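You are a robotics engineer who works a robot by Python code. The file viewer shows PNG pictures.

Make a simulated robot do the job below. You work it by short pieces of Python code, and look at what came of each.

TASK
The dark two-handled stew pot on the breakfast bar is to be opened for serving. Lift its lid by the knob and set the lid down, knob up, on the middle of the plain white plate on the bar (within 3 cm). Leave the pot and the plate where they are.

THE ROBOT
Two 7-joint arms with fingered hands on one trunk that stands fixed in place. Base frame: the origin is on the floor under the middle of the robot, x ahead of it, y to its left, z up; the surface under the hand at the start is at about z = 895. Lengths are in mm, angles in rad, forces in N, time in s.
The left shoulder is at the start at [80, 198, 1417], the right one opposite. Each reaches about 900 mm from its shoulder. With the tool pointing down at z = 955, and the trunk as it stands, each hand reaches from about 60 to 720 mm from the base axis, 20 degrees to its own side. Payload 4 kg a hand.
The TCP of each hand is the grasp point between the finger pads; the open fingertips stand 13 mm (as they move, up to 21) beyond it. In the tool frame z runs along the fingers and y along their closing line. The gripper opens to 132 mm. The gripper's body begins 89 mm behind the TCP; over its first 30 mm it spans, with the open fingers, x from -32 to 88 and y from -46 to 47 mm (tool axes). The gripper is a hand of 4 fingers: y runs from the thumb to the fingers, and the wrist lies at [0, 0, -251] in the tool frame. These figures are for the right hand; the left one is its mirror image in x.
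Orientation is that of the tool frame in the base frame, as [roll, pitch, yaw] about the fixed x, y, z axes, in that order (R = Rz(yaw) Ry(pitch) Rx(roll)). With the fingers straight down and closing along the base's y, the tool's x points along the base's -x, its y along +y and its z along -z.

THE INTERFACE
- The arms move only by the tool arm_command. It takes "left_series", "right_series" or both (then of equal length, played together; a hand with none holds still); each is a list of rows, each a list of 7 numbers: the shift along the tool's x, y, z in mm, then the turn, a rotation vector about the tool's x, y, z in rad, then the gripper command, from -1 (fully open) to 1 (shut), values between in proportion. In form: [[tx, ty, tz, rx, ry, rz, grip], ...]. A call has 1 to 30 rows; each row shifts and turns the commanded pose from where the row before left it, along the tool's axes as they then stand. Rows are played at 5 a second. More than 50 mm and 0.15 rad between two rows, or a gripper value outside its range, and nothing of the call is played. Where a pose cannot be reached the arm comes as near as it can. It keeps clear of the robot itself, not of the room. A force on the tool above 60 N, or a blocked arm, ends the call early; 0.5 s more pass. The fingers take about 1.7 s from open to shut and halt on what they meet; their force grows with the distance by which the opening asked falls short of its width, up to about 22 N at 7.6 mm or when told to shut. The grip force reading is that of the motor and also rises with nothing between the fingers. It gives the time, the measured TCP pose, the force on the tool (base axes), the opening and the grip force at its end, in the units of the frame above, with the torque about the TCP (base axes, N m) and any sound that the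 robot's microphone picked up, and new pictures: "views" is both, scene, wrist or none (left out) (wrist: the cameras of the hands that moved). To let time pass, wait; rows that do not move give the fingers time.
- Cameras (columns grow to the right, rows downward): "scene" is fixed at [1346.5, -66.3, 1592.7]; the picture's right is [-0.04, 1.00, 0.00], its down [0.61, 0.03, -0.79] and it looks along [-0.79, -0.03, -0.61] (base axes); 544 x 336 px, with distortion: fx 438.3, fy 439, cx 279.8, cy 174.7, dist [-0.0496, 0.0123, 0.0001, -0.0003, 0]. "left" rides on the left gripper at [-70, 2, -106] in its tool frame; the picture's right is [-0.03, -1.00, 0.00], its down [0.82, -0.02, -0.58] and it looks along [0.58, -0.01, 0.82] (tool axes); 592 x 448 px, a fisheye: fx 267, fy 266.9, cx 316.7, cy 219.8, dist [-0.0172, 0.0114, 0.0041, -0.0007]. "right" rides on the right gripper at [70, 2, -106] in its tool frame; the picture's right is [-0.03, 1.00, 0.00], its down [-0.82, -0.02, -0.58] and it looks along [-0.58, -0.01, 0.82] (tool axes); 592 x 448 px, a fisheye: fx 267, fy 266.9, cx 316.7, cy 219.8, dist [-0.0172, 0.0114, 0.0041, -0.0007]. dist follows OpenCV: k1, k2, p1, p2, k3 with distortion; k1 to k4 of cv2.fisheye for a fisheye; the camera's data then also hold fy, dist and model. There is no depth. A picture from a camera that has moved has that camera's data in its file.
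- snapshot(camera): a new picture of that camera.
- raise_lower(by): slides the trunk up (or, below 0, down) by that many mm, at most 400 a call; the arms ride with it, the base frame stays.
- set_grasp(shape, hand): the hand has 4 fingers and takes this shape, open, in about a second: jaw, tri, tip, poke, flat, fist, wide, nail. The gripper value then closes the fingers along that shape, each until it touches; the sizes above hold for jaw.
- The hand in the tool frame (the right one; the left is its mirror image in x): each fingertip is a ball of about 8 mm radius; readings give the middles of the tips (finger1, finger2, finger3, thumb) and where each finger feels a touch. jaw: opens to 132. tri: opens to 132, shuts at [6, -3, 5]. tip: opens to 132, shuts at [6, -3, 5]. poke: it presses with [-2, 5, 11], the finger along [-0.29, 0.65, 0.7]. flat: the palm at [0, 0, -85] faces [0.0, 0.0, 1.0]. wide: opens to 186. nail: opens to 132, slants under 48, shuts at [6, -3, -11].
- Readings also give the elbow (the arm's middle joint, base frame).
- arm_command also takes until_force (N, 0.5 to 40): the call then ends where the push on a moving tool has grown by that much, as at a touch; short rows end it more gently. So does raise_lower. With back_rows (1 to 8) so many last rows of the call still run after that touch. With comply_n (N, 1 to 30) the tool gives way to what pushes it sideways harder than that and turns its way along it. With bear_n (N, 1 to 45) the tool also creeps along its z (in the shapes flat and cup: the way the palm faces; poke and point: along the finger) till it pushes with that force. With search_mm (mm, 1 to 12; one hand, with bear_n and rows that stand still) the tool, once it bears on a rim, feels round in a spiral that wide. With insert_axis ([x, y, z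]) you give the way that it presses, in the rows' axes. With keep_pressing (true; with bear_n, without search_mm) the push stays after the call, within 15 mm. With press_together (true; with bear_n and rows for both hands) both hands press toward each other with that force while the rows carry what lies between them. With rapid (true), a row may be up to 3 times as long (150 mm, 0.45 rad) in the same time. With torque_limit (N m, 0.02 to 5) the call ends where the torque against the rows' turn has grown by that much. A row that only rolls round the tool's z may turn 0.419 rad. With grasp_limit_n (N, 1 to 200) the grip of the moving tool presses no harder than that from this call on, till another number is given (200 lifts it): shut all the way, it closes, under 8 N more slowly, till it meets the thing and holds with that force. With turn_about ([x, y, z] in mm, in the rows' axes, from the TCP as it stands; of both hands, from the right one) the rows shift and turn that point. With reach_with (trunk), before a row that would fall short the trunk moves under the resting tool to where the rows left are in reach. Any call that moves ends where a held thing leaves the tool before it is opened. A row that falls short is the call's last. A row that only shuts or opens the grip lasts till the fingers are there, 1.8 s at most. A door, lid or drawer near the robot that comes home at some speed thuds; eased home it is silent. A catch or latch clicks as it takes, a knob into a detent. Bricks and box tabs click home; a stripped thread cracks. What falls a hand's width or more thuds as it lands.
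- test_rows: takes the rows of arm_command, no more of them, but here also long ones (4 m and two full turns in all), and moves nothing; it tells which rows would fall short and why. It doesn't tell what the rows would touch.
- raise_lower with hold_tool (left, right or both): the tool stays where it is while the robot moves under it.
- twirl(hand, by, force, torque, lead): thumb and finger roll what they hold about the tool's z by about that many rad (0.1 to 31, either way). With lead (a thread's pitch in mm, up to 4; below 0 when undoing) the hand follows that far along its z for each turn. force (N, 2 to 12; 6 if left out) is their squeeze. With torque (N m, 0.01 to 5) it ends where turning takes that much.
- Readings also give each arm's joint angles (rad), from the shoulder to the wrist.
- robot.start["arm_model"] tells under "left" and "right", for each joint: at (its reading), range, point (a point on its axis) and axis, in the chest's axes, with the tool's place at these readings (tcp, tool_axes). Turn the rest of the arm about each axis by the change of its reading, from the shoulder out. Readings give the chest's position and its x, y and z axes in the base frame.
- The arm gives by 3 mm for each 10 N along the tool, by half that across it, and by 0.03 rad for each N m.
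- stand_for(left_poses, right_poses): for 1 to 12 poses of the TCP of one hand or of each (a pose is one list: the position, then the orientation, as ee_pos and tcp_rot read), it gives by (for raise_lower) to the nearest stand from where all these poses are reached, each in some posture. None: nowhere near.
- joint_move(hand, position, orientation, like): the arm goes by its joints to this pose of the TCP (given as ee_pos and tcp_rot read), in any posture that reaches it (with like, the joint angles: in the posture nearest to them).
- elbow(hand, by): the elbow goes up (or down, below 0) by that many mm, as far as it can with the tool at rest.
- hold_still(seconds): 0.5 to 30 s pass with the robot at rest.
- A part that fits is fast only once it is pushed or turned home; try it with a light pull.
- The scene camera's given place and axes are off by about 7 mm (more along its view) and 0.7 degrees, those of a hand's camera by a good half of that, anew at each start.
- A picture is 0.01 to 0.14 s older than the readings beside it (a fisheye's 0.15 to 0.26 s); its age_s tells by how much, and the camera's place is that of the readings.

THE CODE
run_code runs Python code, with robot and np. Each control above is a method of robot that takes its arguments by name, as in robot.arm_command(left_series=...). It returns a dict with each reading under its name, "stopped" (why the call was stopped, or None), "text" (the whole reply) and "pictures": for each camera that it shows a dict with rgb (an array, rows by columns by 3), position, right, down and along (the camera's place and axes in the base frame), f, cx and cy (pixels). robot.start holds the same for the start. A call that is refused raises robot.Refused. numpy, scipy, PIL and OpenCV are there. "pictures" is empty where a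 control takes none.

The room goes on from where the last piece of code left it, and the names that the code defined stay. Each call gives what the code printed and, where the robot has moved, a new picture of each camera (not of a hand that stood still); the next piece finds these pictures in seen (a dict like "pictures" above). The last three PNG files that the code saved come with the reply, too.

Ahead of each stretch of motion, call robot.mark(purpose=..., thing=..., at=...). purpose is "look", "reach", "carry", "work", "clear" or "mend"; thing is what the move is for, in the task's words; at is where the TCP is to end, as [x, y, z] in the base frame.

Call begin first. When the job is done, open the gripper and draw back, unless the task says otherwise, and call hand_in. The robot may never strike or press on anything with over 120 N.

Request:
begin()

```text
The code runs in /workdir/runs/start0.
clock: 0.0
left_ee_pos: [595.6, 223.4, 1193.8]
left_tcp_rot: [-3.141, 0.0, 3.142]
left_contact_force: [1.3, 0.1, -0.3]
left_ft_torque: [0.0, 0.02, 0.0]
left_finger_gap: 132.1
left_finger_force: 0.0
left_shape: jaw
left_fingertips: [[-18.1, 73.7, 5.3], [18.2, 73.7, 4.7], [18.0, -73.9, 4.7], [-17.3, -74.6, 4.4]]
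left_joint angles: [0.052, 0.428, 1.391, 0.225, 1.911, 2.791, -2.852]
left_elbow: [306.3, 208.8, 1341.0]
right_ee_pos: [546.5, -310.1, 1209.7]
right_tcp_rot: [-3.141, -0.003, -3.141]
right_contact_force: [0.3, 0.4, -0.4]
right_ft_torque: [-0.02, 0.0, 0.02]
right_finger_gap: 132.0
right_finger_force: 0.1
right_shape: jaw
right_fingertips: [[17.8, 74.3, 6.2], [-17.9, 73.7, 5.1], [-18.3, -74.3, 4.9], [18.9, -74.6, 5.0]]
right_joint angles: [0.237, 0.283, 1.66, 0.119, 1.845, 2.862, 0.037]
right_elbow: [265.0, -242.4, 1350.8]
trunk travel left (down, up): [-826.0, 14.0]
chest position: [5.5, 0.2, 1415.9]
chest axes: [[1.0, 0.0, -0.003], [0.0, 1.0, 0.0003], [0.003, -0.0003, 1.0]]
at 0 s; pictures: scene, right, left
```

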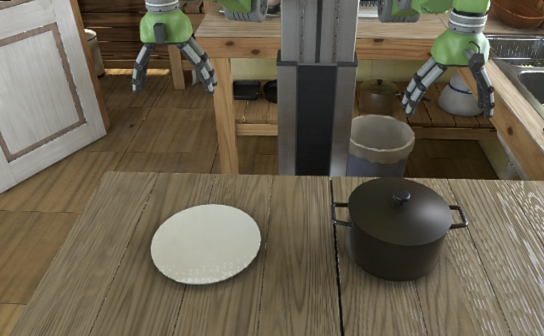

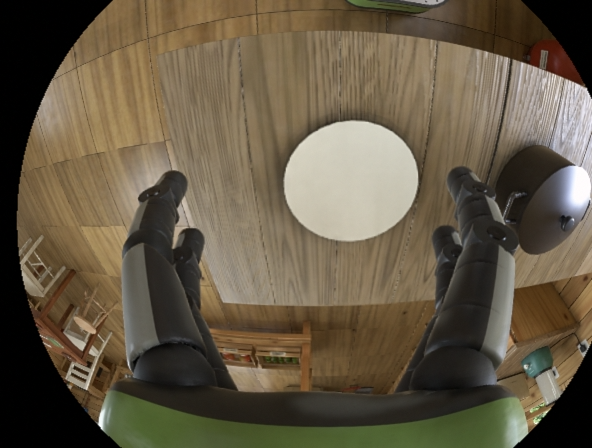

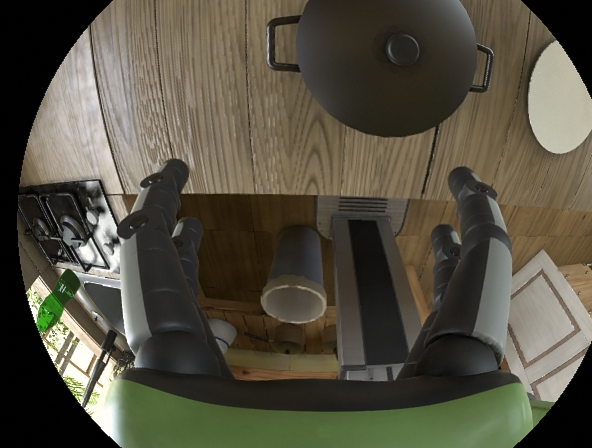

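```python
from PIL import Image
import cv2
S=robot.start
print(S.keys())
for k,p in S['pictures'].items():
    print(k,{a:b for a,b in p.items() if a!='rgb'})
    Image.fromarray(p['rgb']).resize((p['rgb'].shape[1]*3,p['rgb'].shape[0]*3),Image.LANCZOS).save(f'{k}0.png')
print(S['arm_model'])
```

```text
dict_keys(['stopped', 'text', 'clock', 'left_ee_pos', 'left_tcp_rot', 'left_contact_force', 'left_ft_torque', 'left_finger_gap', 'left_finger_force', 'left_shape', 'left_fingertips', 'left_joint angles', 'left_elbow', 'right_ee_pos', 'right_tcp_rot', 'right_contact_force', 'right_ft_torque', 'right_finger_gap', 'right_finger_force', 'right_shape', 'right_fingertips', 'right_joint angles', 'right_elbow', 'trunk travel left (down, up)', 'chest position', 'chest axes', 'pictures', 'arm_model'])
scene {'position': array([1346.5,  -66.3, 1592.7]), 'right': array([-0.0429,  0.9991,  0.    ]), 'down': array([ 0.6079,  0.0261, -0.7936]), 'along': array([-0.7929, -0.034 , -0.6084]), 'f': 438.3, 'cx': 279.8, 'cy': 174.7, 'fy': 439.0, 'dist': array([-0.0496,  0.0123,  0.0001, -0.0003,  0.    ]), 'model': 'radial', 'age_s': 0.081}
right {'position': array([ 477.1, -308.3, 1316.1]), 'right': array([2.590e-02, 9.997e-01, 6.000e-04]), 'down': array([ 0.8164, -0.0215,  0.5771]), 'along': array([ 0.5769, -0.0144, -0.8167]), 'f': 267.0, 'cx': 316.7, 'cy': 219.8, 'fy': 266.9, 'dist': array([-0.0172,  0.0114,  0.0041, -0.0007]), 'model': 'fisheye', 'age_s': 0.22}
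left {'position': array([ 666. ,  224.9, 1299. ]), 'right': array([ 0.0257, -0.9997,  0.0016]), 'down': array([-0.8158, -0.0201,  0.5779]), 'along': array([-0.5778, -0.0162, -0.8161]), 'f': 267.0, 'cx': 316.7, 'cy': 219.8, 'fy': 266.9, 'dist': array([-0.0172,  0.0114,  0.0041, -0.0007]), 'model': 'fisheye', 'age_s': 0.182}
{'left': {'at': [0.05149, 0.42778, 1.39068, 0.22585, 1.91114, 2.79113, -2.85274], 'range': [[-1.8675, 1.8675], [-1.15192, 2.16421], [-0.45379, 1.65806], [0.03491, 2.56563], [-2.86234, 2.86234], [-2.86234, 2.86234], [-3.00197, 3.00197]], 'point': [[75.4, 197.9, 100.4], [75.7, 197.9, 0.3], [145.7, 201.4, -152.3], [299.3, 209.4, -75.7], [402.4, 214.7, -62.9], [586.5, 224.2, 32.3], [586.9, 224.2, -37.7]], 'axis': [[-0.003, 0.0003, 1.0], [0.0515, -0.9987, 0.0004], [0.0515, -0.9987, 0.0004], [0.0515, -0.9987, 0.0004], [-0.8874, -0.0459, -0.4587], [-0.8327, 0.2468, 0.4957], [-0.0053, 0.0003, 1.0]], 'slides': [False, False, False, False, False, False, False], 'tcp': [587.9, 224.2, -219.1], 'tool_axes': [[-1.0, -0.0001, -0.0053], [-0.0001, 1.0, -0.0003], [0.0053, -0.0003, -1.0]]}, 'right': {'at': [0.23771, 0.28327, 1.66016, 0.11938, 1.84516, 2.86234, 0.0363], 'range': [[-1.8675, 1.8675], [-1.15192, 2.16421], [-0.45379, 1.65806], [0.03491, 2.56563], [-2.86234, 2.86234], [-2.86234, 2.86234], [-3.00197, 3.00197]], 'point': [[75.4, -197.1, 100.5], [75.7, -197.2, 0.4], [121.8, -208.3, -160.7], [260.8, -242.0, -65.5], [360.9, -266.3, -50.9], [538.3, -309.3, 47.7], [538.7, -309.3, -22.3]], 'axis': [[0.003, -0.0003, -1.0], [-0.2355, -0.9719, -0.0005], [-0.2355, -0.9719, -0.0005], [-0.2355, -0.9719, -0.0005], [0.8551, -0.2074, 0.4751], [0.8679, 0.0314, -0.4957], [0.0052, -0.0003, -1.0]], 'slides': [False, False, False, False, False, False, False], 'tcp': [539.6, -309.4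, -203.6], 'tool_axes': [[-1.0, 0.0, -0.0052], [0.0, 1.0, -0.0003], [0.0052, -0.0003, -1.0]]}}
at 0 s; pictures: scene0.png, right0.png, left0.png
```

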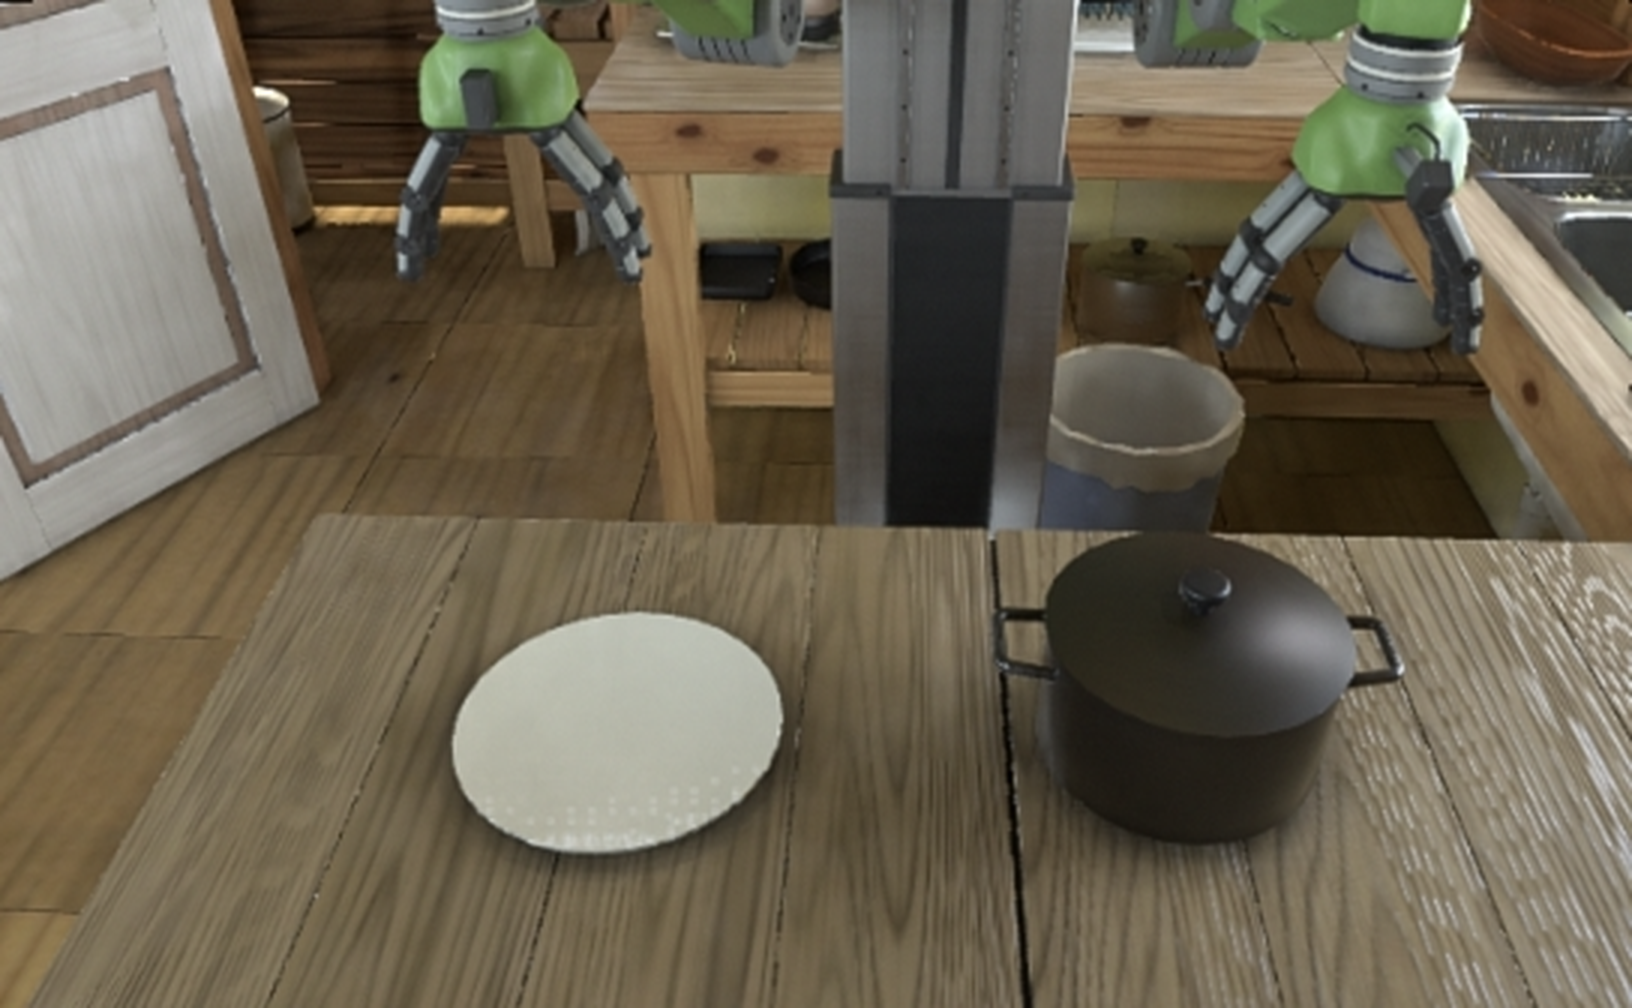

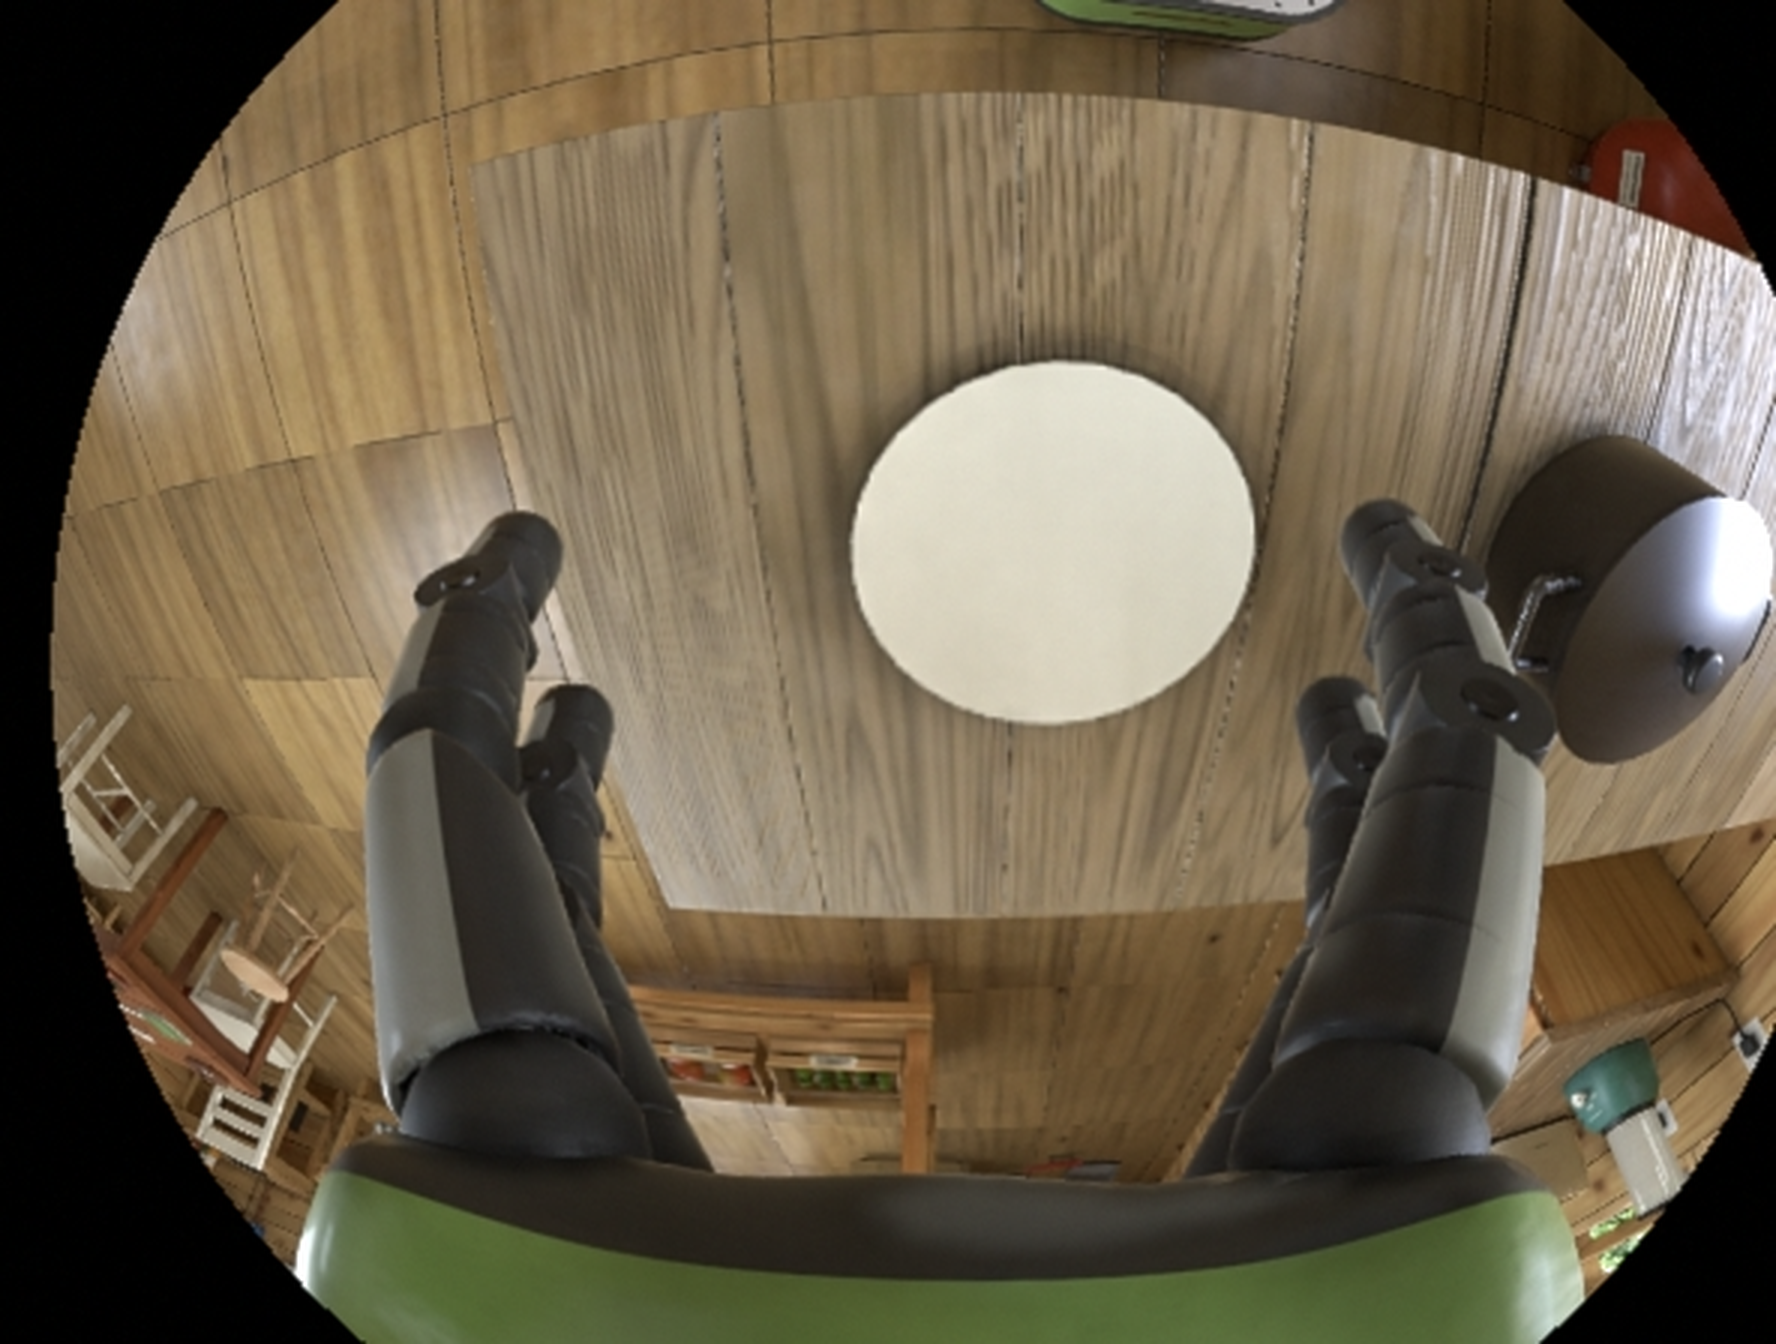

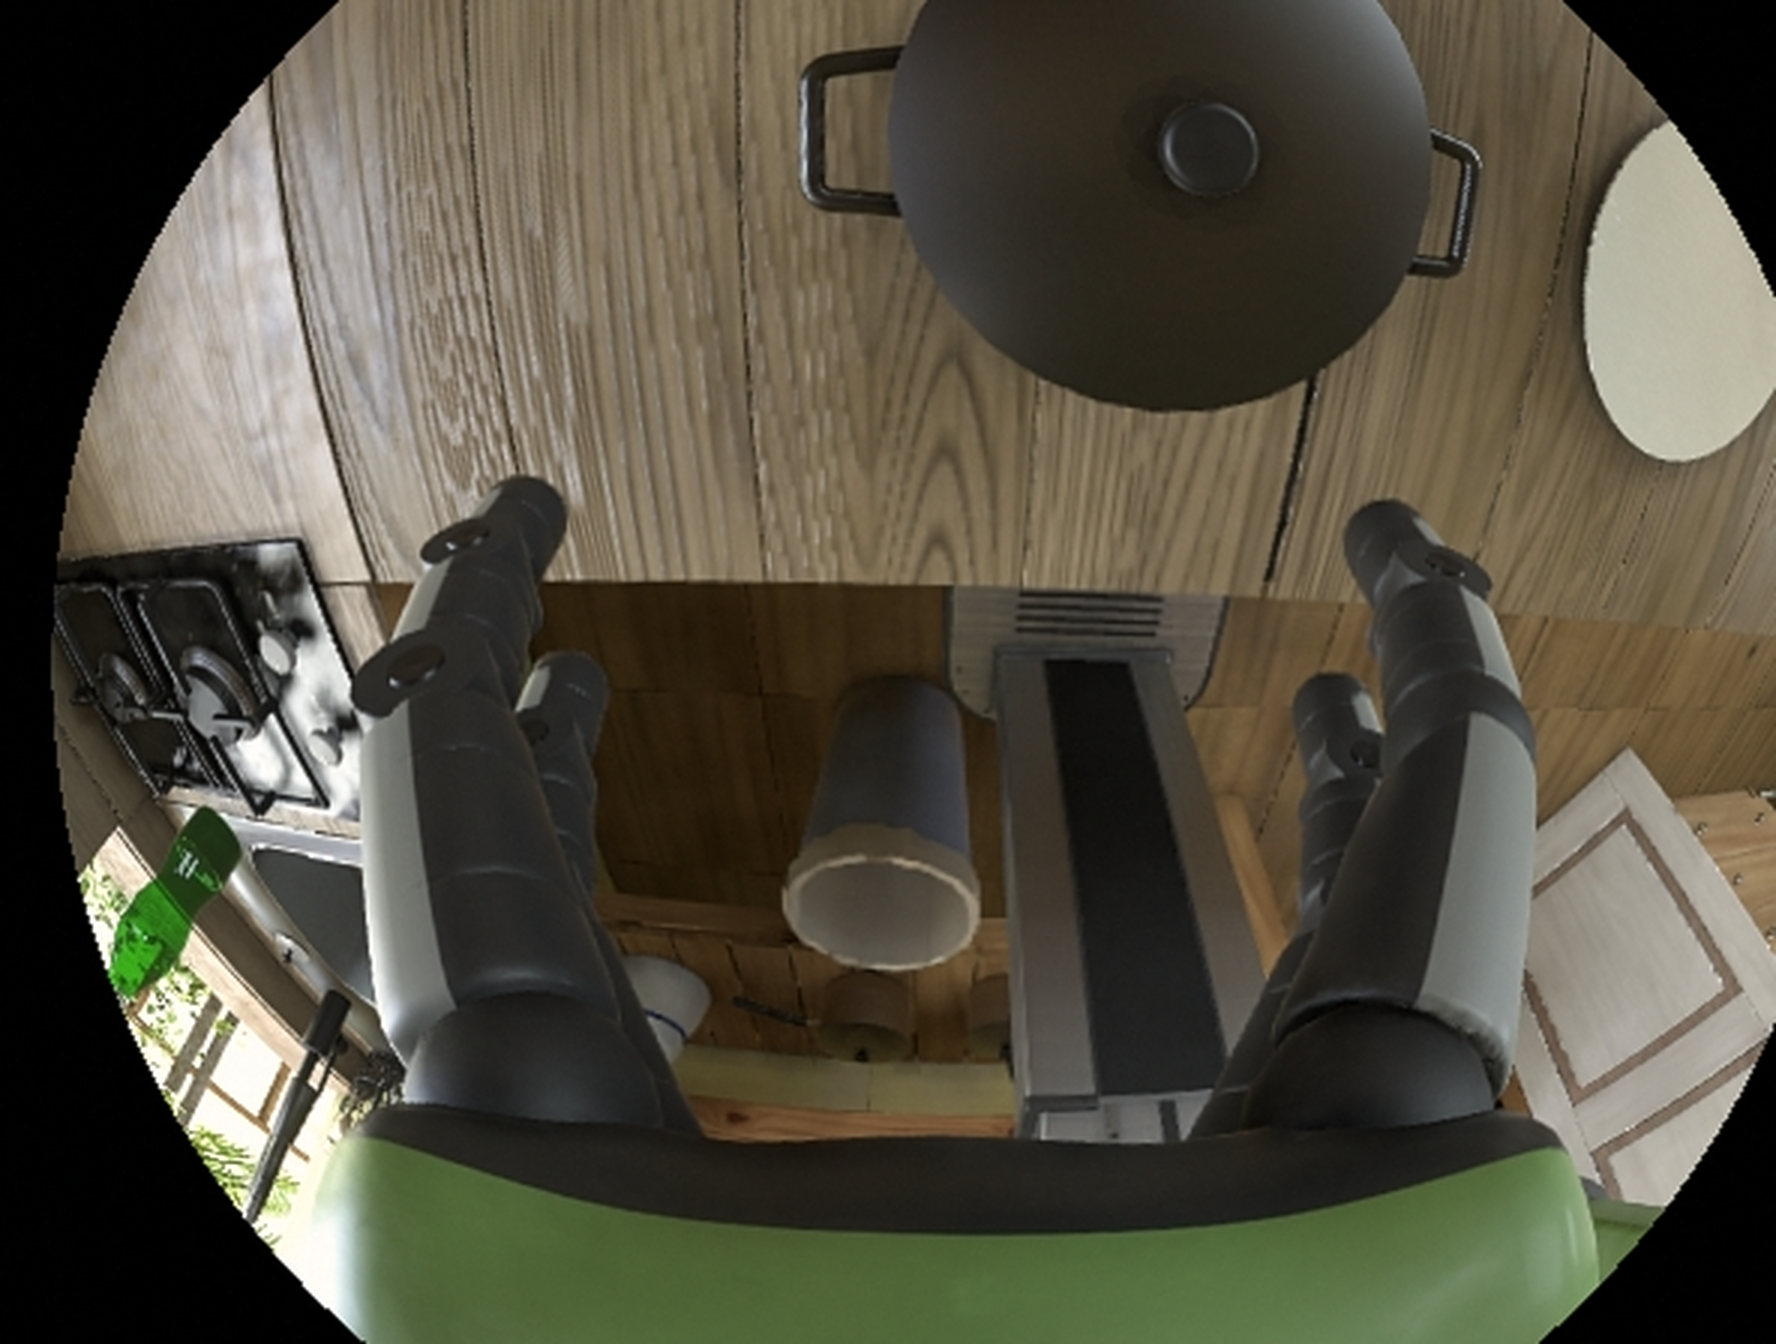

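```python
from scipy.optimize import least_squares
from scipy.spatial.transform import Rotation as Rot
def Kof(p): return np.array([[p['f'],0,p['cx']],[0,p['fy'],p['cy']],[0,0,1.]])
def ray(p,u,v):
    pt=np.array([[[u,v]]],float)
    if p['model']=='fisheye': n=cv2.fisheye.undistortPoints(pt,Kof(p),np.array(p['dist']))[0,0]
    else: n=cv2.undistortPoints(pt,Kof(p),np.array(p['dist']))[0,0]
    d=n[0]*p['right']+n[1]*p['down']+p['along']
    return np.array(p['position'],float), d/np.linalg.norm(d)
def proj(p,X):
    X=np.atleast_2d(X).astype(float)-p['position']
    c=np.stack([X@p['right'],X@p['down'],X@p['along']],1)
    if p['model']=='fisheye':
        r=np.hypot(c[:,0],c[:,1]); th=np.arctan2(r,c[:,2]); k=p['dist']
        td=th*(1+k[0]*th**2+k[1]*th**4+k[2]*th**6+k[3]*th**8)
        s=td/np.maximum(r,1e-9)
        return np.stack([p['f']*c[:,0]*s+p['cx'],p['fy']*c[:,1]*s+p['cy']],1)
    return cv2.projectPoints(c,np.zeros(3),np.zeros(3),Kof(p),np.array(p['dist']))[0][:,0]
def tri(rs):
    A=np.zeros((3,3));b=np.zeros(3)
    for o,d in rs:
        M=np.eye(3)-np.outer(d,d);A+=M;b+=M@o
    X=np.linalg.solve(A,b)
    return X,[float(np.linalg.norm(np.cross(X-o,d))) for o,d in rs]
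def onz(p,u,v,z):
    o,d=ray(p,u,v); return o+d*(z-o[2])/d[2]
P=S['pictures']
def crop(p,u,v,r,s,name):
    im=Image.fromarray(p['rgb']).crop((u-r,v-r,u+r,v+r)).resize((2*r*s,2*r*s),Image.BICUBIC)
    a=np.asarray(im).astype(float)
    a=255*(a/255)**0.6
    Image.fromarray(a.astype(np.uint8)).save(name)
crop(P['scene'],401,198,25,16,'a.png')
crop(P['left'],402,50,35,12,'b.png')
crop(P['right'],566,222,25,16,'c.png')
f=lambda a:(a+0.5)/3-0.5
print(tri([ray(P['scene'],f(1206),f(584)),ray(P['left'],f(1210),f(148)),ray(P['right'],f(1712),f(671))]))
print(tri([ray(P['scene'],f(1206),f(584)),ray(P['left'],f(1210),f(148))]))
for z in (895,905,915,925):
    print(z,onz(P['scene'],f(618),f(733),z),onz(P['right'],f(1053),f(542),z))
```

```text
(array([ 682.83588117,  145.88335767, 1048.53962665]), [5.140726860032448, 2.694566863268397, 4.616851179104251])
(array([ 680.65883938,  144.4075094 , 1041.24754864]), [0.04198717810016613, 0.04198717810014863])
895 [ 691.15638743 -255.71198031  895.        ] [ 690.59954337 -253.40891348  895.        ]
905 [ 700.54930147 -252.9971748   905.        ] [ 685.5294996  -254.71243014  905.        ]
915 [ 709.94221551 -250.28236929  915.        ] [ 680.45945582 -256.0159468   915.        ]
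925 [ 719.33512955 -247.56756378  925.        ] [ 675.38941205 -257.31946346  925.        ]
at 0 s; pictures: a.png, b.png, c.png
```

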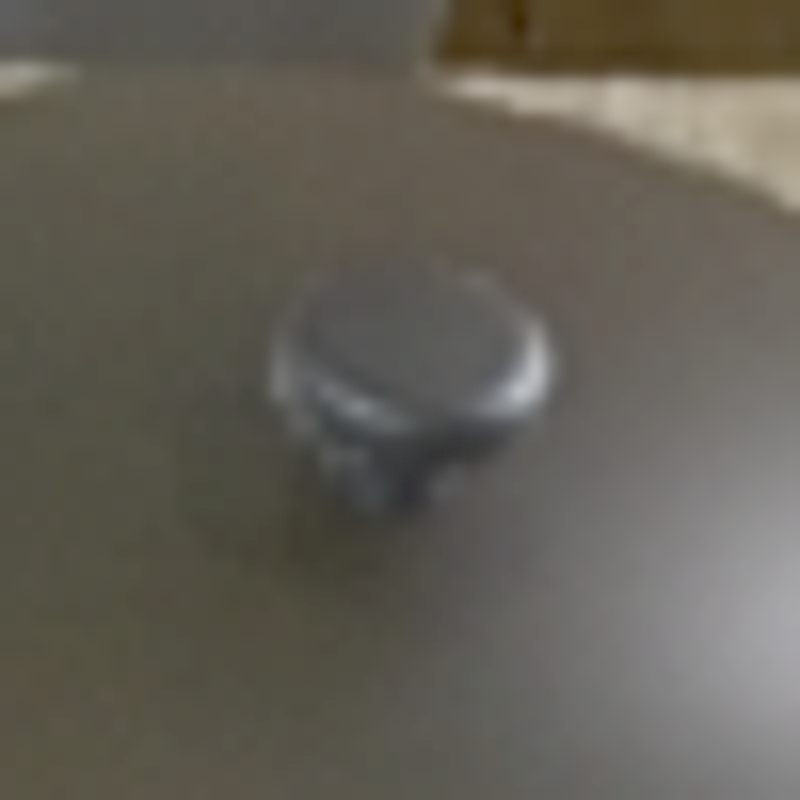

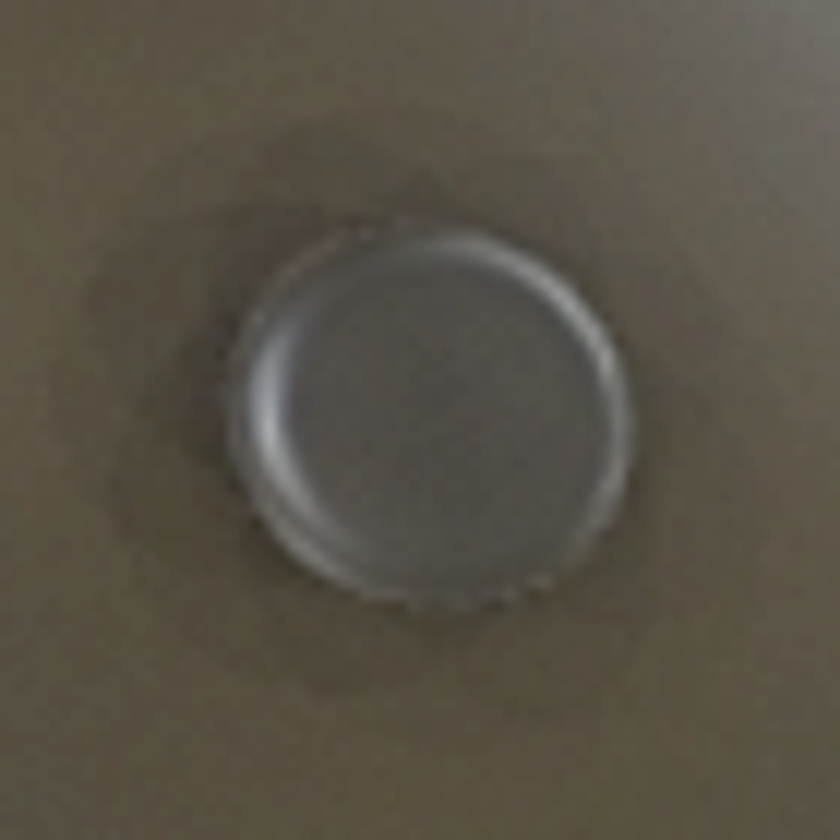

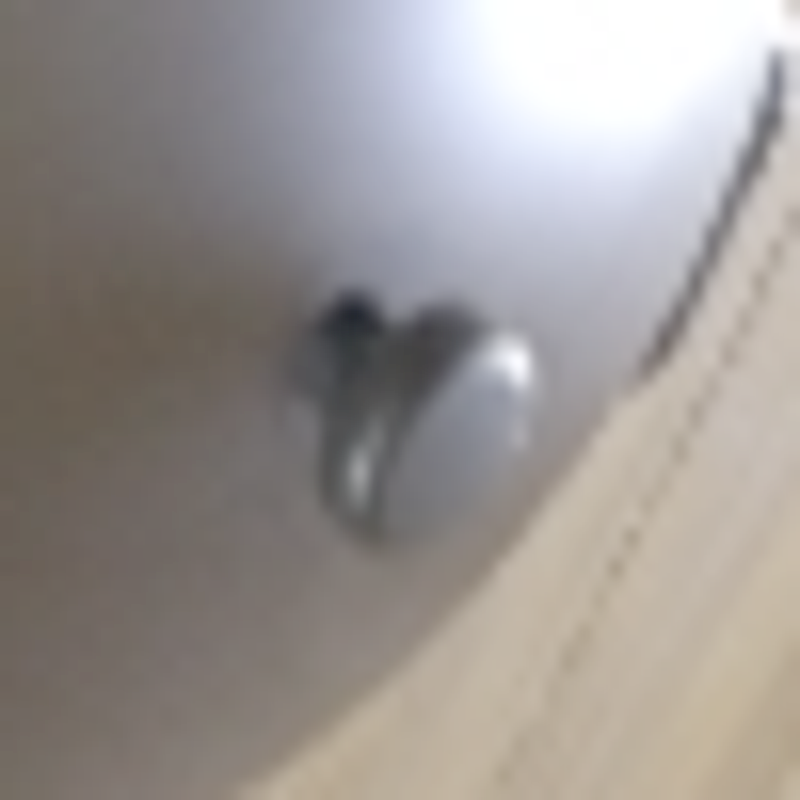

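```python
def uncrop(u0,v0,r,s,x,y): return (u0-r+(x+0.5)/s-0.5, v0-r+(y+0.5)/s-0.5)
# knob outline in the left picture
pts=[(228,410),(632,430),(420,222),(440,607),(285,275),(570,285),(290,555),(575,555)]
for z in (1036,1042):
    Q=np.array([onz(P['left'],*uncrop(402,50,35,12,x,y),z) for x,y in pts])
    r=least_squares(lambda a:np.hypot(Q[:,0]-a[0],Q[:,1]-a[1])-a[2],[680,145,16]);print('knob',z,r.x,r.fun.round(1))
# plate outlines
def plate_contour(p,seed):
    g=cv2.GaussianBlur(p['rgb'].astype(np.float32).mean(2),(0,0),0.5)
    th=g[seed[1],seed[0]]*0.78
    n,lab=cv2.connectedComponents((g>th).astype(np.uint8),connectivity=4)
    m=(lab==lab[seed[1],seed[0]]).astype(np.uint8)
    m=cv2.morphologyEx(m,cv2.MORPH_OPEN,np.ones((5,5),np.uint8))
    c=max(cv2.findContours(m,cv2.RETR_EXTERNAL,cv2.CHAIN_APPROX_NONE)[0],key=len)[:,0]
    return c
cs={'scene':plate_contour(P['scene'],(206,244)),'right':plate_contour(P['right'],(351,180)),'left':plate_contour(P['left'],(560,100))}
cs['left']=cs['left'][(cs['left'][:,0]<565)&(cs['left'][:,1]>55)]
for z in (895,905,915):
  for k,c in cs.items():
    Q=np.array([onz(P[k],u,v,z) for u,v in c[::3]])
    r=least_squares(lambda a:np.hypot(Q[:,0]-a[0],Q[:,1]-a[1])-a[2],[690,-250,100]);print('plate',k,z,r.x.round(1),r.fun.std().round(2))
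# lid rim
rim={'left':[(889,130),(900,65),(905,235),(950,315),(1040,380),(1170,410),(1290,385),(1380,315),(1430,190),(1425,95),(1390,15),(925,8)],
     'scene':[(1045,615),(1060,575),(1110,543),(1170,533),(1240,543),(1310,580),(1355,655),(1335,700),(1280,728),(1220,735),(1150,722),(1085,685),(1055,650)],
     'right':[(1600,763),(1565,740),(1558,690),(1580,620),(1630,545),(1680,505),(1720,497),(1760,520),(1772,570),(1745,655),(1690,720),(1640,755)]}
for z in (1000,1010,1020):
  for k,c in rim.items():
    Q=np.array([onz(P[k],f(u),f(v),z) for u,v in c])
    r=least_squares(lambda a:np.hypot(Q[:,0]-a[0],Q[:,1]-a[1])-a[2],[680,145,100]);print('rim',k,z,r.x.round(1),r.fun.std().round(2))
def Rtool(yaw,tilt):
    return Rot.from_euler('z',yaw)*Rot.from_euler('y',-tilt)*Rot.from_euler('xyz',[np.pi,0,np.pi])
def pose(p,R): return list(map(float,p))+list(map(float,R.as_euler('xyz')))
for t in (0,8,10,12,14,16,18,20):
    tt=np.radians(t)
    ps=[pose([681,145,1035],Rtool(0.52,tt)),pose([681,145,1100],Rtool(0.52,tt)),pose([690,-254,940],Rtool(0,tt))]
    print(t,robot.stand_for(right_poses=ps)['text'])
```

```text
knob 1036 [680.64935355 143.14244944  16.79439957] [ 0.2  0.4 -0.3 -0.5 -0.3  0.2  0.6 -0.3]
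knob 1042 [680.31514778 145.00764062  16.41125738] [ 0.2  0.4 -0.3 -0.5 -0.3  0.2  0.5 -0.3]
plate scene 895 [ 678.5 -258.   118.2] 0.98
plate right 895 [ 704.7 -250.   122.3] 0.61
plate left 895 [ 690.  -278.6  120.6] 0.89
plate scene 905 [ 688.1 -255.2  116.5] 0.97
plate right 905 [ 699.3 -251.4  119.4] 0.59
plate left 905 [ 689.4 -266.1  117.6] 0.87
plate scene 915 [ 697.6 -252.5  114.8] 0.96
plate right 915 [ 693.9 -252.8  116.5] 0.58
plate left 915 [ 688.8 -253.7  114.6] 0.85
rim left 1000 [681.4 141.6 105.5] 1.3
rim scene 1000 [674.7 146.8 102. ] 0.87
rim right 1000 [696.6 167.7 107.8] 1.67
rim left 1010 [680.9 144.4 101.9] 1.25
rim scene 1010 [686.1 143.2 100.2] 0.85
rim right 1010 [689.6 152.7 104.3] 1.62
rim left 1020 [680.4 147.2  98.4] 1.21
rim scene 1020 [697.4 139.6  98.5] 0.84
rim right 1020 [682.7 137.6 100.9] 1.57
0 by: None
8 by: None
10 by: None
12 by: None
14 by: None
16 by: None
18 by: None
20 by: -100.0
at 0 s; pictures: scene
```

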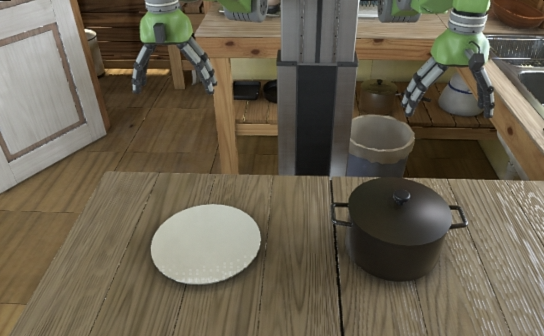

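```python
for t in (0,10,12,14,15,16,17,18,19,20,22,25):
    tt=np.radians(t)
    out=[]
    for ps in ([pose([681,145,1035],Rtool(0.52,tt))],[pose([681,145,1100],Rtool(0.52,tt))],[pose([692,-253,940],Rtool(-0.09,tt))]):
        out.append(robot.stand_for(right_poses=ps)['by'])
    print(t,out)
for t in (20,25,30,35,40):
    tt=np.radians(t)
    print('left',t,robot.stand_for(left_poses=[pose([692,-253,940],Rtool(-0.63,tt))])['by'])
AM=S['arm_model']
def fk(hand,q,chest=np.array([5.5,0.2,1415.9]),ax=np.array(S['chest axes']).T):
    m=AM[hand]; R=np.eye(3); t=np.zeros(3); pts=[]
    for i in range(7):
        a=np.array(m['axis'][i]);a=a/np.linalg.norm(a);p=np.array(m['point'][i])
        pts.append(R@p+t)
        Ri=Rot.from_rotvec(a*(q[i]-m['at'][i])).as_matrix()
        t=R@(p-Ri@p)+t; R=R@Ri
    return chest+ax@(R@np.array(m['tcp'])+t), ax@R@np.array(m['tool_axes']).T, np.array([chest+ax@p for p in pts])
print(fk('right',AM['right']['at']))
pp=np.array(AM['right']['point']);print(np.linalg.norm(pp[2]-pp[1]),np.linalg.norm(pp[3]-pp[2]),np.linalg.norm(pp[5]-pp[3]))
```

```text
0 [None, None, None]
10 [None, None, -200.0]
12 [None, None, -200.0]
14 [None, None, -200.0]
15 [None, None, -200.0]
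16 [None, None, -200.0]
17 [None, None, -200.0]
18 [None, -100.0, -200.0]
19 [-100.0, -100.0, -200.0]
20 [-100.0, 0.0, -200.0]
22 [-100.0, -100.0, -200.0]
25 [-100.0, -100.0, -200.0]
left 20 None
left 25 None
left 30 None
left 35 None
left 40 -300.0
(array([ 544.4892 , -309.13892, 1210.58838]), array([[-1.00001560e+00, -9.00000000e-07,  2.20000000e-03],
       [ 1.56000000e-06,  1.00000009e+00,  0.00000000e+00],
       [-2.20000000e-03,  0.00000000e+00, -1.00001569e+00]]), array([[  81.2015 , -196.93015, 1516.11467],
       [  81.2012 , -197.00012, 1416.01374],
       [ 126.8179 , -208.05179, 1254.77211],
       [ 266.1035 , -241.78035, 1349.545  ],
       [ 366.2473 , -266.08473, 1363.83741],
       [ 543.9431 , -309.11431, 1461.89231],
       [ 544.1331 , -309.09331, 1391.89111]]))
167.93340942171096 171.81306702343682 307.16409295358727
at 0 s; pictures: scene
```

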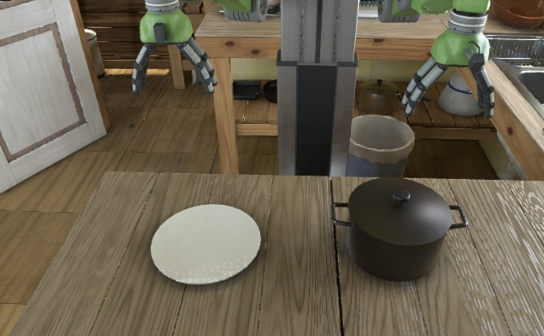

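```python
def rows_between(p0,R0,wps,grip):
    rows=[];p=np.array(p0,float);R=R0
    for i,(q,Rq) in enumerate(wps):
        q=np.array(q,float)
        d=R.inv().apply(q-p); rv=(R.inv()*Rq).as_rotvec()
        g=grip[i] if hasattr(grip,'__len__') else grip
        rows.append([*map(float,d),*map(float,rv),float(g)]);p=q;R=Rq
    return rows
pR=np.array(S['right_ee_pos']);RR=Rot.from_euler('xyz',S['right_tcp_rot'])
pL=np.array(S['left_ee_pos']);RL=Rot.from_euler('xyz',S['left_tcp_rot'])
# move the left hand off in the test as well
for t in (12,14,16,18,20):
    tt=np.radians(t)
    R1=Rtool(0.52,tt)
    for z in (1160,1035):
        w=[([600,-100,1200],Rtool(0.25,tt)),([681,145,z],R1)]
        wl=[([480,400,1200],RL),([480,400,1200],RL)]
        r=robot.test_rows(right_series=rows_between(pR,RR,w,0),left_series=rows_between(pL,RL,wl,-1))
        print(t,z,r['text'])
```

```text
12 1160 left hand would fall short: row 1, 2 (row 1: joint 3, 7 at its end (1 is at the shoulder); short by 121.0 mm and 0.0 rad; no clear posture reaches the last pose from here; it does with the tool turned by [0.192, -0.192, 0.0] rad about the base axes; with reach_with the robot looks for a place from which the rows are in reach)
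left fingertips at the last pose, as now bent (base frame): [[496.0, 474.0, 1196.0], [460.0, 474.0, 1196.0], [460.0, 326.0, 1196.0], [496.0, 326.0, 1196.0]]
right fingertips at the last pose, as now bent (base frame): [[629.0, 201.0, 1152.0], [660.0, 219.0, 1160.0], [733.0, 90.0, 1160.0], [703.0, 73.0, 1152.0]]
12 1035 left hand would fall short: row 1, 2 (row 1: joint 3, 7 at its end (1 is at the shoulder); short by 121.0 mm and 0.0 rad; no clear posture reaches the last pose from here; it does with the tool turned by [0.192, -0.192, 0.0] rad about the base axes; with reach_with the robot looks for a place from which the rows are in reach)
right hand would fall short: row 2 (row 2: the arm is stretched; short by 8.0 mm and 0.0 rad; the last pose is in reach with the trunk moved by -50.0 mm; with reach_with the robot looks for a place from which the rows are in reach)
left fingertips at the last pose, as now bent (base frame): [[496.0, 474.0, 1196.0], [460.0, 474.0, 1196.0], [460.0, 326.0, 1196.0], [496.0, 326.0, 1196.0]]
right fingertips at the last pose, as now bent (base frame): [[630.0, 202.0, 1027.0], [660.0, 219.0, 1035.0], [734.0, 91.0, 1035.0], [703.0, 73.0, 1027.0]]
14 1160 left hand would fall short: row 1, 2 (row 1: joint 3, 7 at its end (1 is at the shoulder); short by 121.0 mm and 0.0 rad; no clear posture reaches the last pose from here; it does with the tool turned by [0.192, -0.192, 0.0] rad about the base axes; with reach_with the robot looks for a place from which the rows are in reach)
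left fingertips at the last pose, as now bent (base frame): [[496.0, 474.0, 1196.0], [460.0, 474.0, 1196.0], [460.0, 326.0, 1196.0], [496.0, 326.0, 1196.0]]
right fingertips at the last pose, as now bent (base frame): [[630.0, 202.0, 1152.0], [660.0, 219.0, 1160.0], [733.0, 90.0, 1161.0], [703.0, 73.0, 1152.0]]
14 1035 left hand would fall short: row 1, 2 (row 1: joint 3, 7 at its end (1 is at the shoulder); short by 121.0 mm and 0.0 rad; no clear posture reaches the last pose from here; it does with the tool turned by [0.192, -0.192, 0.0] rad about the base axes; with reach_with the robot looks for a place from which the rows are in reach)
left fingertips at the last pose, as now bent (base frame): [[496.0, 474.0, 1196.0], [460.0, 474.0, 1196.0], [460.0, 326.0, 1196.0], [496.0, 326.0, 1196.0]]
right fingertips at the last pose, as now bent (base frame): [[630.0, 202.0, 1027.0], [660.0, 219.0, 1036.0], [734.0, 91.0, 1036.0], [703.0, 73.0, 1027.0]]
16 1160 left hand would fall short: row 1, 2 (row 1: joint 3, 7 at its end (1 is at the shoulder); short by 121.0 mm and 0.0 rad; no clear posture reaches the last pose from here; it does with the tool turned by [0.192, -0.192, 0.0] rad about the base axes; with reach_with the robot looks for a place from which the rows are in reach)
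left fingertips at the last pose, as now bent (base frame): [[496.0, 474.0, 1196.0], [460.0, 474.0, 1196.0], [460.0, 326.0, 1196.0], [496.0, 326.0, 1196.0]]
right fingertips at the last pose, as now bent (base frame): [[630.0, 202.0, 1151.0], [660.0, 219.0, 1161.0], [733.0, 90.0, 1161.0], [703.0, 73.0, 1151.0]]
16 1035 left hand would fall short: row 1, 2 (row 1: joint 3, 7 at its end (1 is at the shoulder); short by 121.0 mm and 0.0 rad; no clear posture reaches the last pose from here; it does with the tool turned by [0.192, -0.192, 0.0] rad about the base axes; with reach_with the robot looks for a place from which the rows are in reach)
left fingertips at the last pose, as now bent (base frame): [[496.0, 474.0, 1196.0], [460.0, 474.0, 1196.0], [460.0, 326.0, 1196.0], [496.0, 326.0, 1196.0]]
right fingertips at the last pose, as now bent (base frame): [[630.0, 202.0, 1026.0], [660.0, 219.0, 1036.0], [734.0, 91.0, 1036.0], [704.0, 73.0, 1026.0]]
18 1160 left hand would fall short: row 1, 2 (row 1: joint 3, 7 at its end (1 is at the shoulder); short by 121.0 mm and 0.0 rad; no clear posture reaches the last pose from here; it does with the tool turned by [0.192, -0.192, 0.0] rad about the base axes; with reach_with the robot looks for a place from which the rows are in reach)
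left fingertips at the last pose, as now bent (base frame): [[496.0, 474.0, 1196.0], [460.0, 474.0, 1196.0], [460.0, 326.0, 1196.0], [496.0, 326.0, 1196.0]]
right fingertips at the last pose, as now bent (base frame): [[630.0, 202.0, 1151.0], [660.0, 219.0, 1162.0], [733.0, 90.0, 1162.0], [704.0, 73.0, 1151.0]]
18 1035 left hand would fall short: row 1, 2 (row 1: joint 3, 7 at its end (1 is at the shoulder); short by 121.0 mm and 0.0 rad; no clear posture reaches the last pose from here; it does with the tool turned by [0.192, -0.192, 0.0] rad about the base axes; with reach_with the robot looks for a place from which the rows are in reach)
left fingertips at the last pose, as now bent (base frame): [[496.0, 474.0, 1196.0], [460.0, 474.0, 1196.0], [460.0, 326.0, 1196.0], [496.0, 326.0, 1196.0]]
right fingertips at the last pose, as now bent (base frame): [[631.0, 202.0, 1026.0], [660.0, 219.0, 1037.0], [734.0, 91.0, 1037.0], [704.0, 74.0, 1026.0]]
20 1160 left hand would fall short: row 1, 2 (row 1: joint 3, 7 at its end (1 is at the shoulder); short by 121.0 mm and 0.0 rad; no clear posture reaches the last pose from here; it does with the tool turned by [0.192, -0.192, 0.0] rad about the base axes; with reach_with the robot looks for a place from which the rows are in reach)
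left fingertips at the last pose, as now bent (base frame): [[496.0, 474.0, 1196.0], [460.0, 474.0, 1196.0], [460.0, 326.0, 1196.0], [496.0, 326.0, 1196.0]]
right fingertips at the last pose, as now bent (base frame): [[631.0, 202.0, 1150.0], [660.0, 219.0, 1162.0], [733.0, 90.0, 1163.0], [704.0, 74.0, 1150.0]]
20 1035 left hand would fall short: row 1, 2 (row 1: joint 3, 7 at its end (1 is at the shoulder); short by 121.0 mm and 0.0 rad; no clear posture reaches the last pose from here; it does with the tool turned by [0.192, -0.192, 0.0] rad about the base axes; with reach_with the robot looks for a place from which the rows are in reach)
left fingertips at the last pose, as now bent (base frame): [[496.0, 474.0, 1196.0], [460.0, 474.0, 1196.0], [460.0, 326.0, 1196.0], [496.0, 326.0, 1196.0]]
right fingertips at the last pose, as now bent (base frame): [[631.0, 202.0, 1025.0], [660.0, 219.0, 1038.0], [734.0, 91.0, 1038.0], [704.0, 74.0, 1025.0]]
at 0 s; pictures: scene
```

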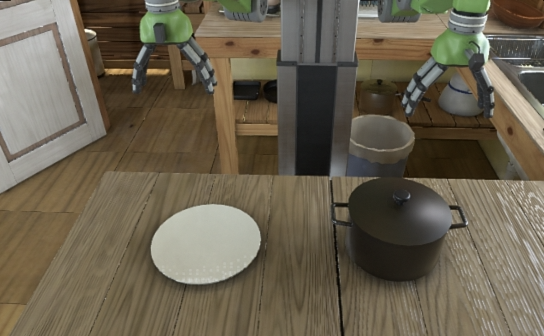

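```python
from scipy.spatial.transform import Slerp
def ease(n):
    s=np.arange(1,n+1)/n; return s*s*(3-2*s)
def line(p0,R0,p1,R1,n):
    sl=Slerp([0,1],Rot.concatenate([R0,R1])); p0=np.array(p0,float);p1=np.array(p1,float)
    return [(p0+(p1-p0)*s,sl(s)) for s in ease(n)]
TILT=np.radians(13.5)
RG=Rtool(0.52,TILT)
n=16
wr=line(pR,RR,[680,144,1205],RG,n)
sh=np.array([81.2,198,0])
wl=[]
for s in list(ease(11))+[1]*5:
    Rz=Rot.from_euler('z',0.42*s); wl.append((sh+Rz.apply(pL-sh),Rz*RL))
gr=list(-1+1.25*ease(n))
rr=rows_between(pR,RR,wr,gr); rl=rows_between(pL,RL,wl,-1)
print(wl[-1][0],max(np.linalg.norm(r[:3]) for r in rr))
print(robot.test_rows(right_series=rr,left_series=rl)['text'])
```

```text
[ 540.53583539  430.94443614 1193.8       ] 44.144540807231635
every row is in reach
left fingertips at the last pose, as now bent (base frame): [[525.0, 506.0, 1189.0], [492.0, 492.0, 1189.0], [552.0, 356.0, 1189.0], [585.0, 371.0, 1189.0]]
right fingertips at the last pose, as now bent (base frame): [[628.0, 200.0, 1197.0], [659.0, 218.0, 1206.0], [732.0, 89.0, 1206.0], [702.0, 72.0, 1197.0]]
at 0 s; pictures: scene
```

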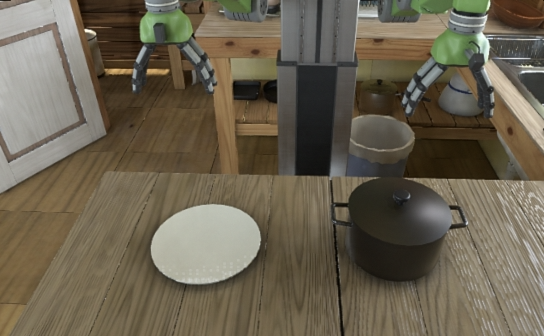

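```python
robot.mark(purpose="reach",thing="knob of the pot's lid",at=[681,145,1036])
r1=robot.arm_command(right_series=rr,left_series=rl,views="both")
print(r1['text'])
if r1['stopped'] is None:
    r2=robot.raise_lower(by=-100)
    print(r2['text'])
```

```text
clock: 4.5
left_ee_pos: [539.1, 431.0, 1193.7]
left_tcp_rot: [3.141, 0.002, -2.723]
left_contact_force: [-0.8, 0.5, 0.5]
left_ft_torque: [0.0, -0.03, 0.04]
left_finger_gap: 132.1
left_finger_force: 0.1
left_shape: jaw
left_fingertips: [[-18.1, 73.7, 5.3], [18.2, 73.7, 4.7], [18.0, -73.9, 4.7], [-17.3, -74.6, 4.4]]
left_joint angles: [0.471, 0.415, 1.415, 0.209, 1.929, 2.77, -2.836]
left_elbow: [278.1, 299.2, 1341.6]
right_ee_pos: [680.0, 145.0, 1208.6]
right_tcp_rot: [-3.138, 0.239, -2.623]
right_contact_force: [-0.1, -0.4, 0.7]
right_ft_torque: [-0.03, -0.01, 0.0]
right_finger_gap: 48.5
right_finger_force: 0.1
right_shape: jaw
right_fingertips: [[17.7, 31.9, 5.2], [-17.8, 32.0, 4.6], [-17.6, -31.5, 4.4], [18.2, -33.6, 5.2]]
right_joint angles: [-0.52, 1.204, 0.304, 0.419, 2.436, 2.072, 0.869]
right_elbow: [364.5, -33.2, 1381.4]
left joints allow a turn about the tool's z of: [0.175, -5.934]
right joints allow a turn about the tool's z of: [2.094, -3.84]
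trunk travel left (down, up): [-826.0, 14.0]
chest position: [4.2, 3.3, 1415.6]
chest axes: [[1.0, 0.0, -0.0032], [0.0, 1.0, -0.0016], [0.0032, 0.0016, 1.0]]
clock: 6.5
left_ee_pos: [538.2, 432.4, 1095.2]
left_tcp_rot: [3.141, 0.002, -2.723]
left_contact_force: [1.0, 0.9, 0.9]
left_ft_torque: [0.02, 0.0, -0.02]
left_finger_gap: 132.1
left_finger_force: 0.1
left_shape: jaw
left_fingertips: [[-18.1, 73.7, 5.3], [18.2, 73.7, 4.7], [18.0, -73.9, 4.7], [-17.3, -74.6, 4.4]]
left_joint angles: [0.471, 0.407, 1.403, 0.232, 1.927, 2.772, -2.838]
left_elbow: [274.4, 295.7, 1239.3]
right_ee_pos: [678.8, 145.3, 1107.6]
right_tcp_rot: [-3.138, 0.239, -2.623]
right_contact_force: [0.2, -0.2, 0.3]
right_ft_torque: [0.0, -0.02, 0.02]
right_finger_gap: 48.5
right_finger_force: 0.1
right_shape: jaw
right_fingertips: [[17.7, 31.9, 5.2], [-17.8, 32.0, 4.6], [-17.6, -31.5, 4.4], [18.2, -33.6, 5.2]]
right_joint angles: [-0.52, 1.196, 0.309, 0.412, 2.445, 2.058, 0.878]
right_elbow: [362.7, -33.2, 1284.8]
trunk travel left (down, up): [-726.0, 114.0]
chest position: [4.7, 1.5, 1321.6]
chest axes: [[1.0, 0.0, -0.0034], [0.0, 1.0, -0.0018], [0.0034, 0.0018, 1.0]]
at 7 s; pictures: scene, right, left
```

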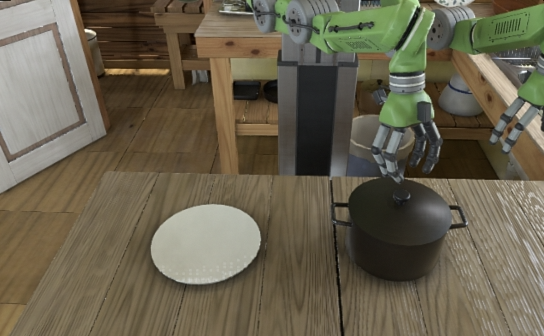

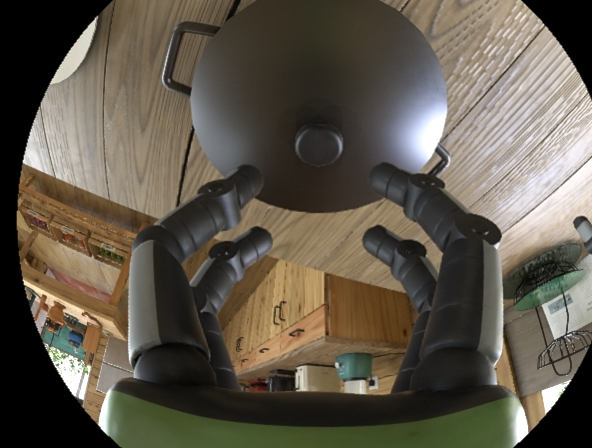

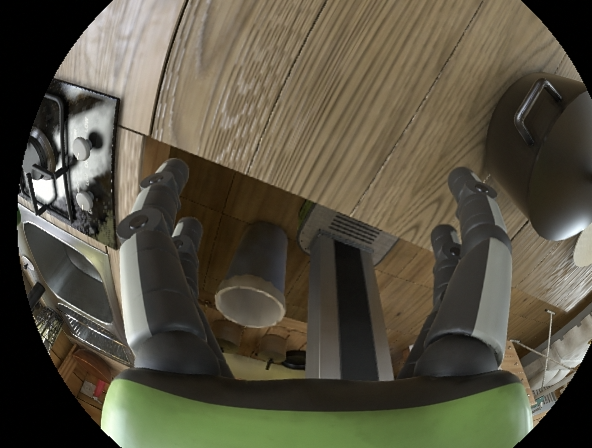

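```python
H1=r1['pictures'];H2=dict(seen)
def show(p,u,v,r,s,name,marks=(),gam=0.6):
    im=Image.fromarray(p['rgb']).crop((u-r,v-r,u+r,v+r)).resize((2*r*s,2*r*s),Image.BICUBIC)
    a=(255*(np.asarray(im)/255.)**gam).astype(np.uint8).copy()
    for m,col in marks:
        for x,y in m: cv2.circle(a,(int(round((x-(u-r)+0.5)*s-0.5)),int(round((y-(v-r)+0.5)*s-0.5))),2,col,-1)
    Image.fromarray(a).save(name)
def circ(c,r,n=40):
    t=np.linspace(0,2*np.pi,n,endpoint=False); return np.array(c)+r*np.stack([np.cos(t),np.sin(t),0*t],1)
def tips(res,hand='right'):
    return np.array(res[hand+'_ee_pos'])+Rot.from_euler('xyz',res[hand+'_tcp_rot']).apply(np.array(res[hand+'_fingertips']))
show(H2['right'],320,165,90,6,'a.png',[(proj(H2['right'],circ([681,145,1040],16.5)),(255,0,0)),(proj(H2['right'],tips(r2)),(0,255,0))])
uv=proj(H1['right'],[681,145,1040])[0].astype(int);print(uv)
show(H1['right'],int(uv[0]),int(uv[1]),35,12,'b.png')
show(H2['scene'],403,180,50,10,'c.png',[(proj(H2['scene'],circ([681,145,1040],16.5)),(255,0,0)),(proj(H2['scene'],tips(r2)),(0,255,0))])
print(tips(r2))
```

```text
[315  86]
[[ 649.15477105  165.08913016 1098.24635214]
 [ 678.9368192   182.20320472 1107.23290096]
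 [ 710.15377137  126.90676705 1107.60151689]
 [ 681.14988401  107.93319793 1098.35661598]]
at 7 s; pictures: a.png, b.png, c.png
```

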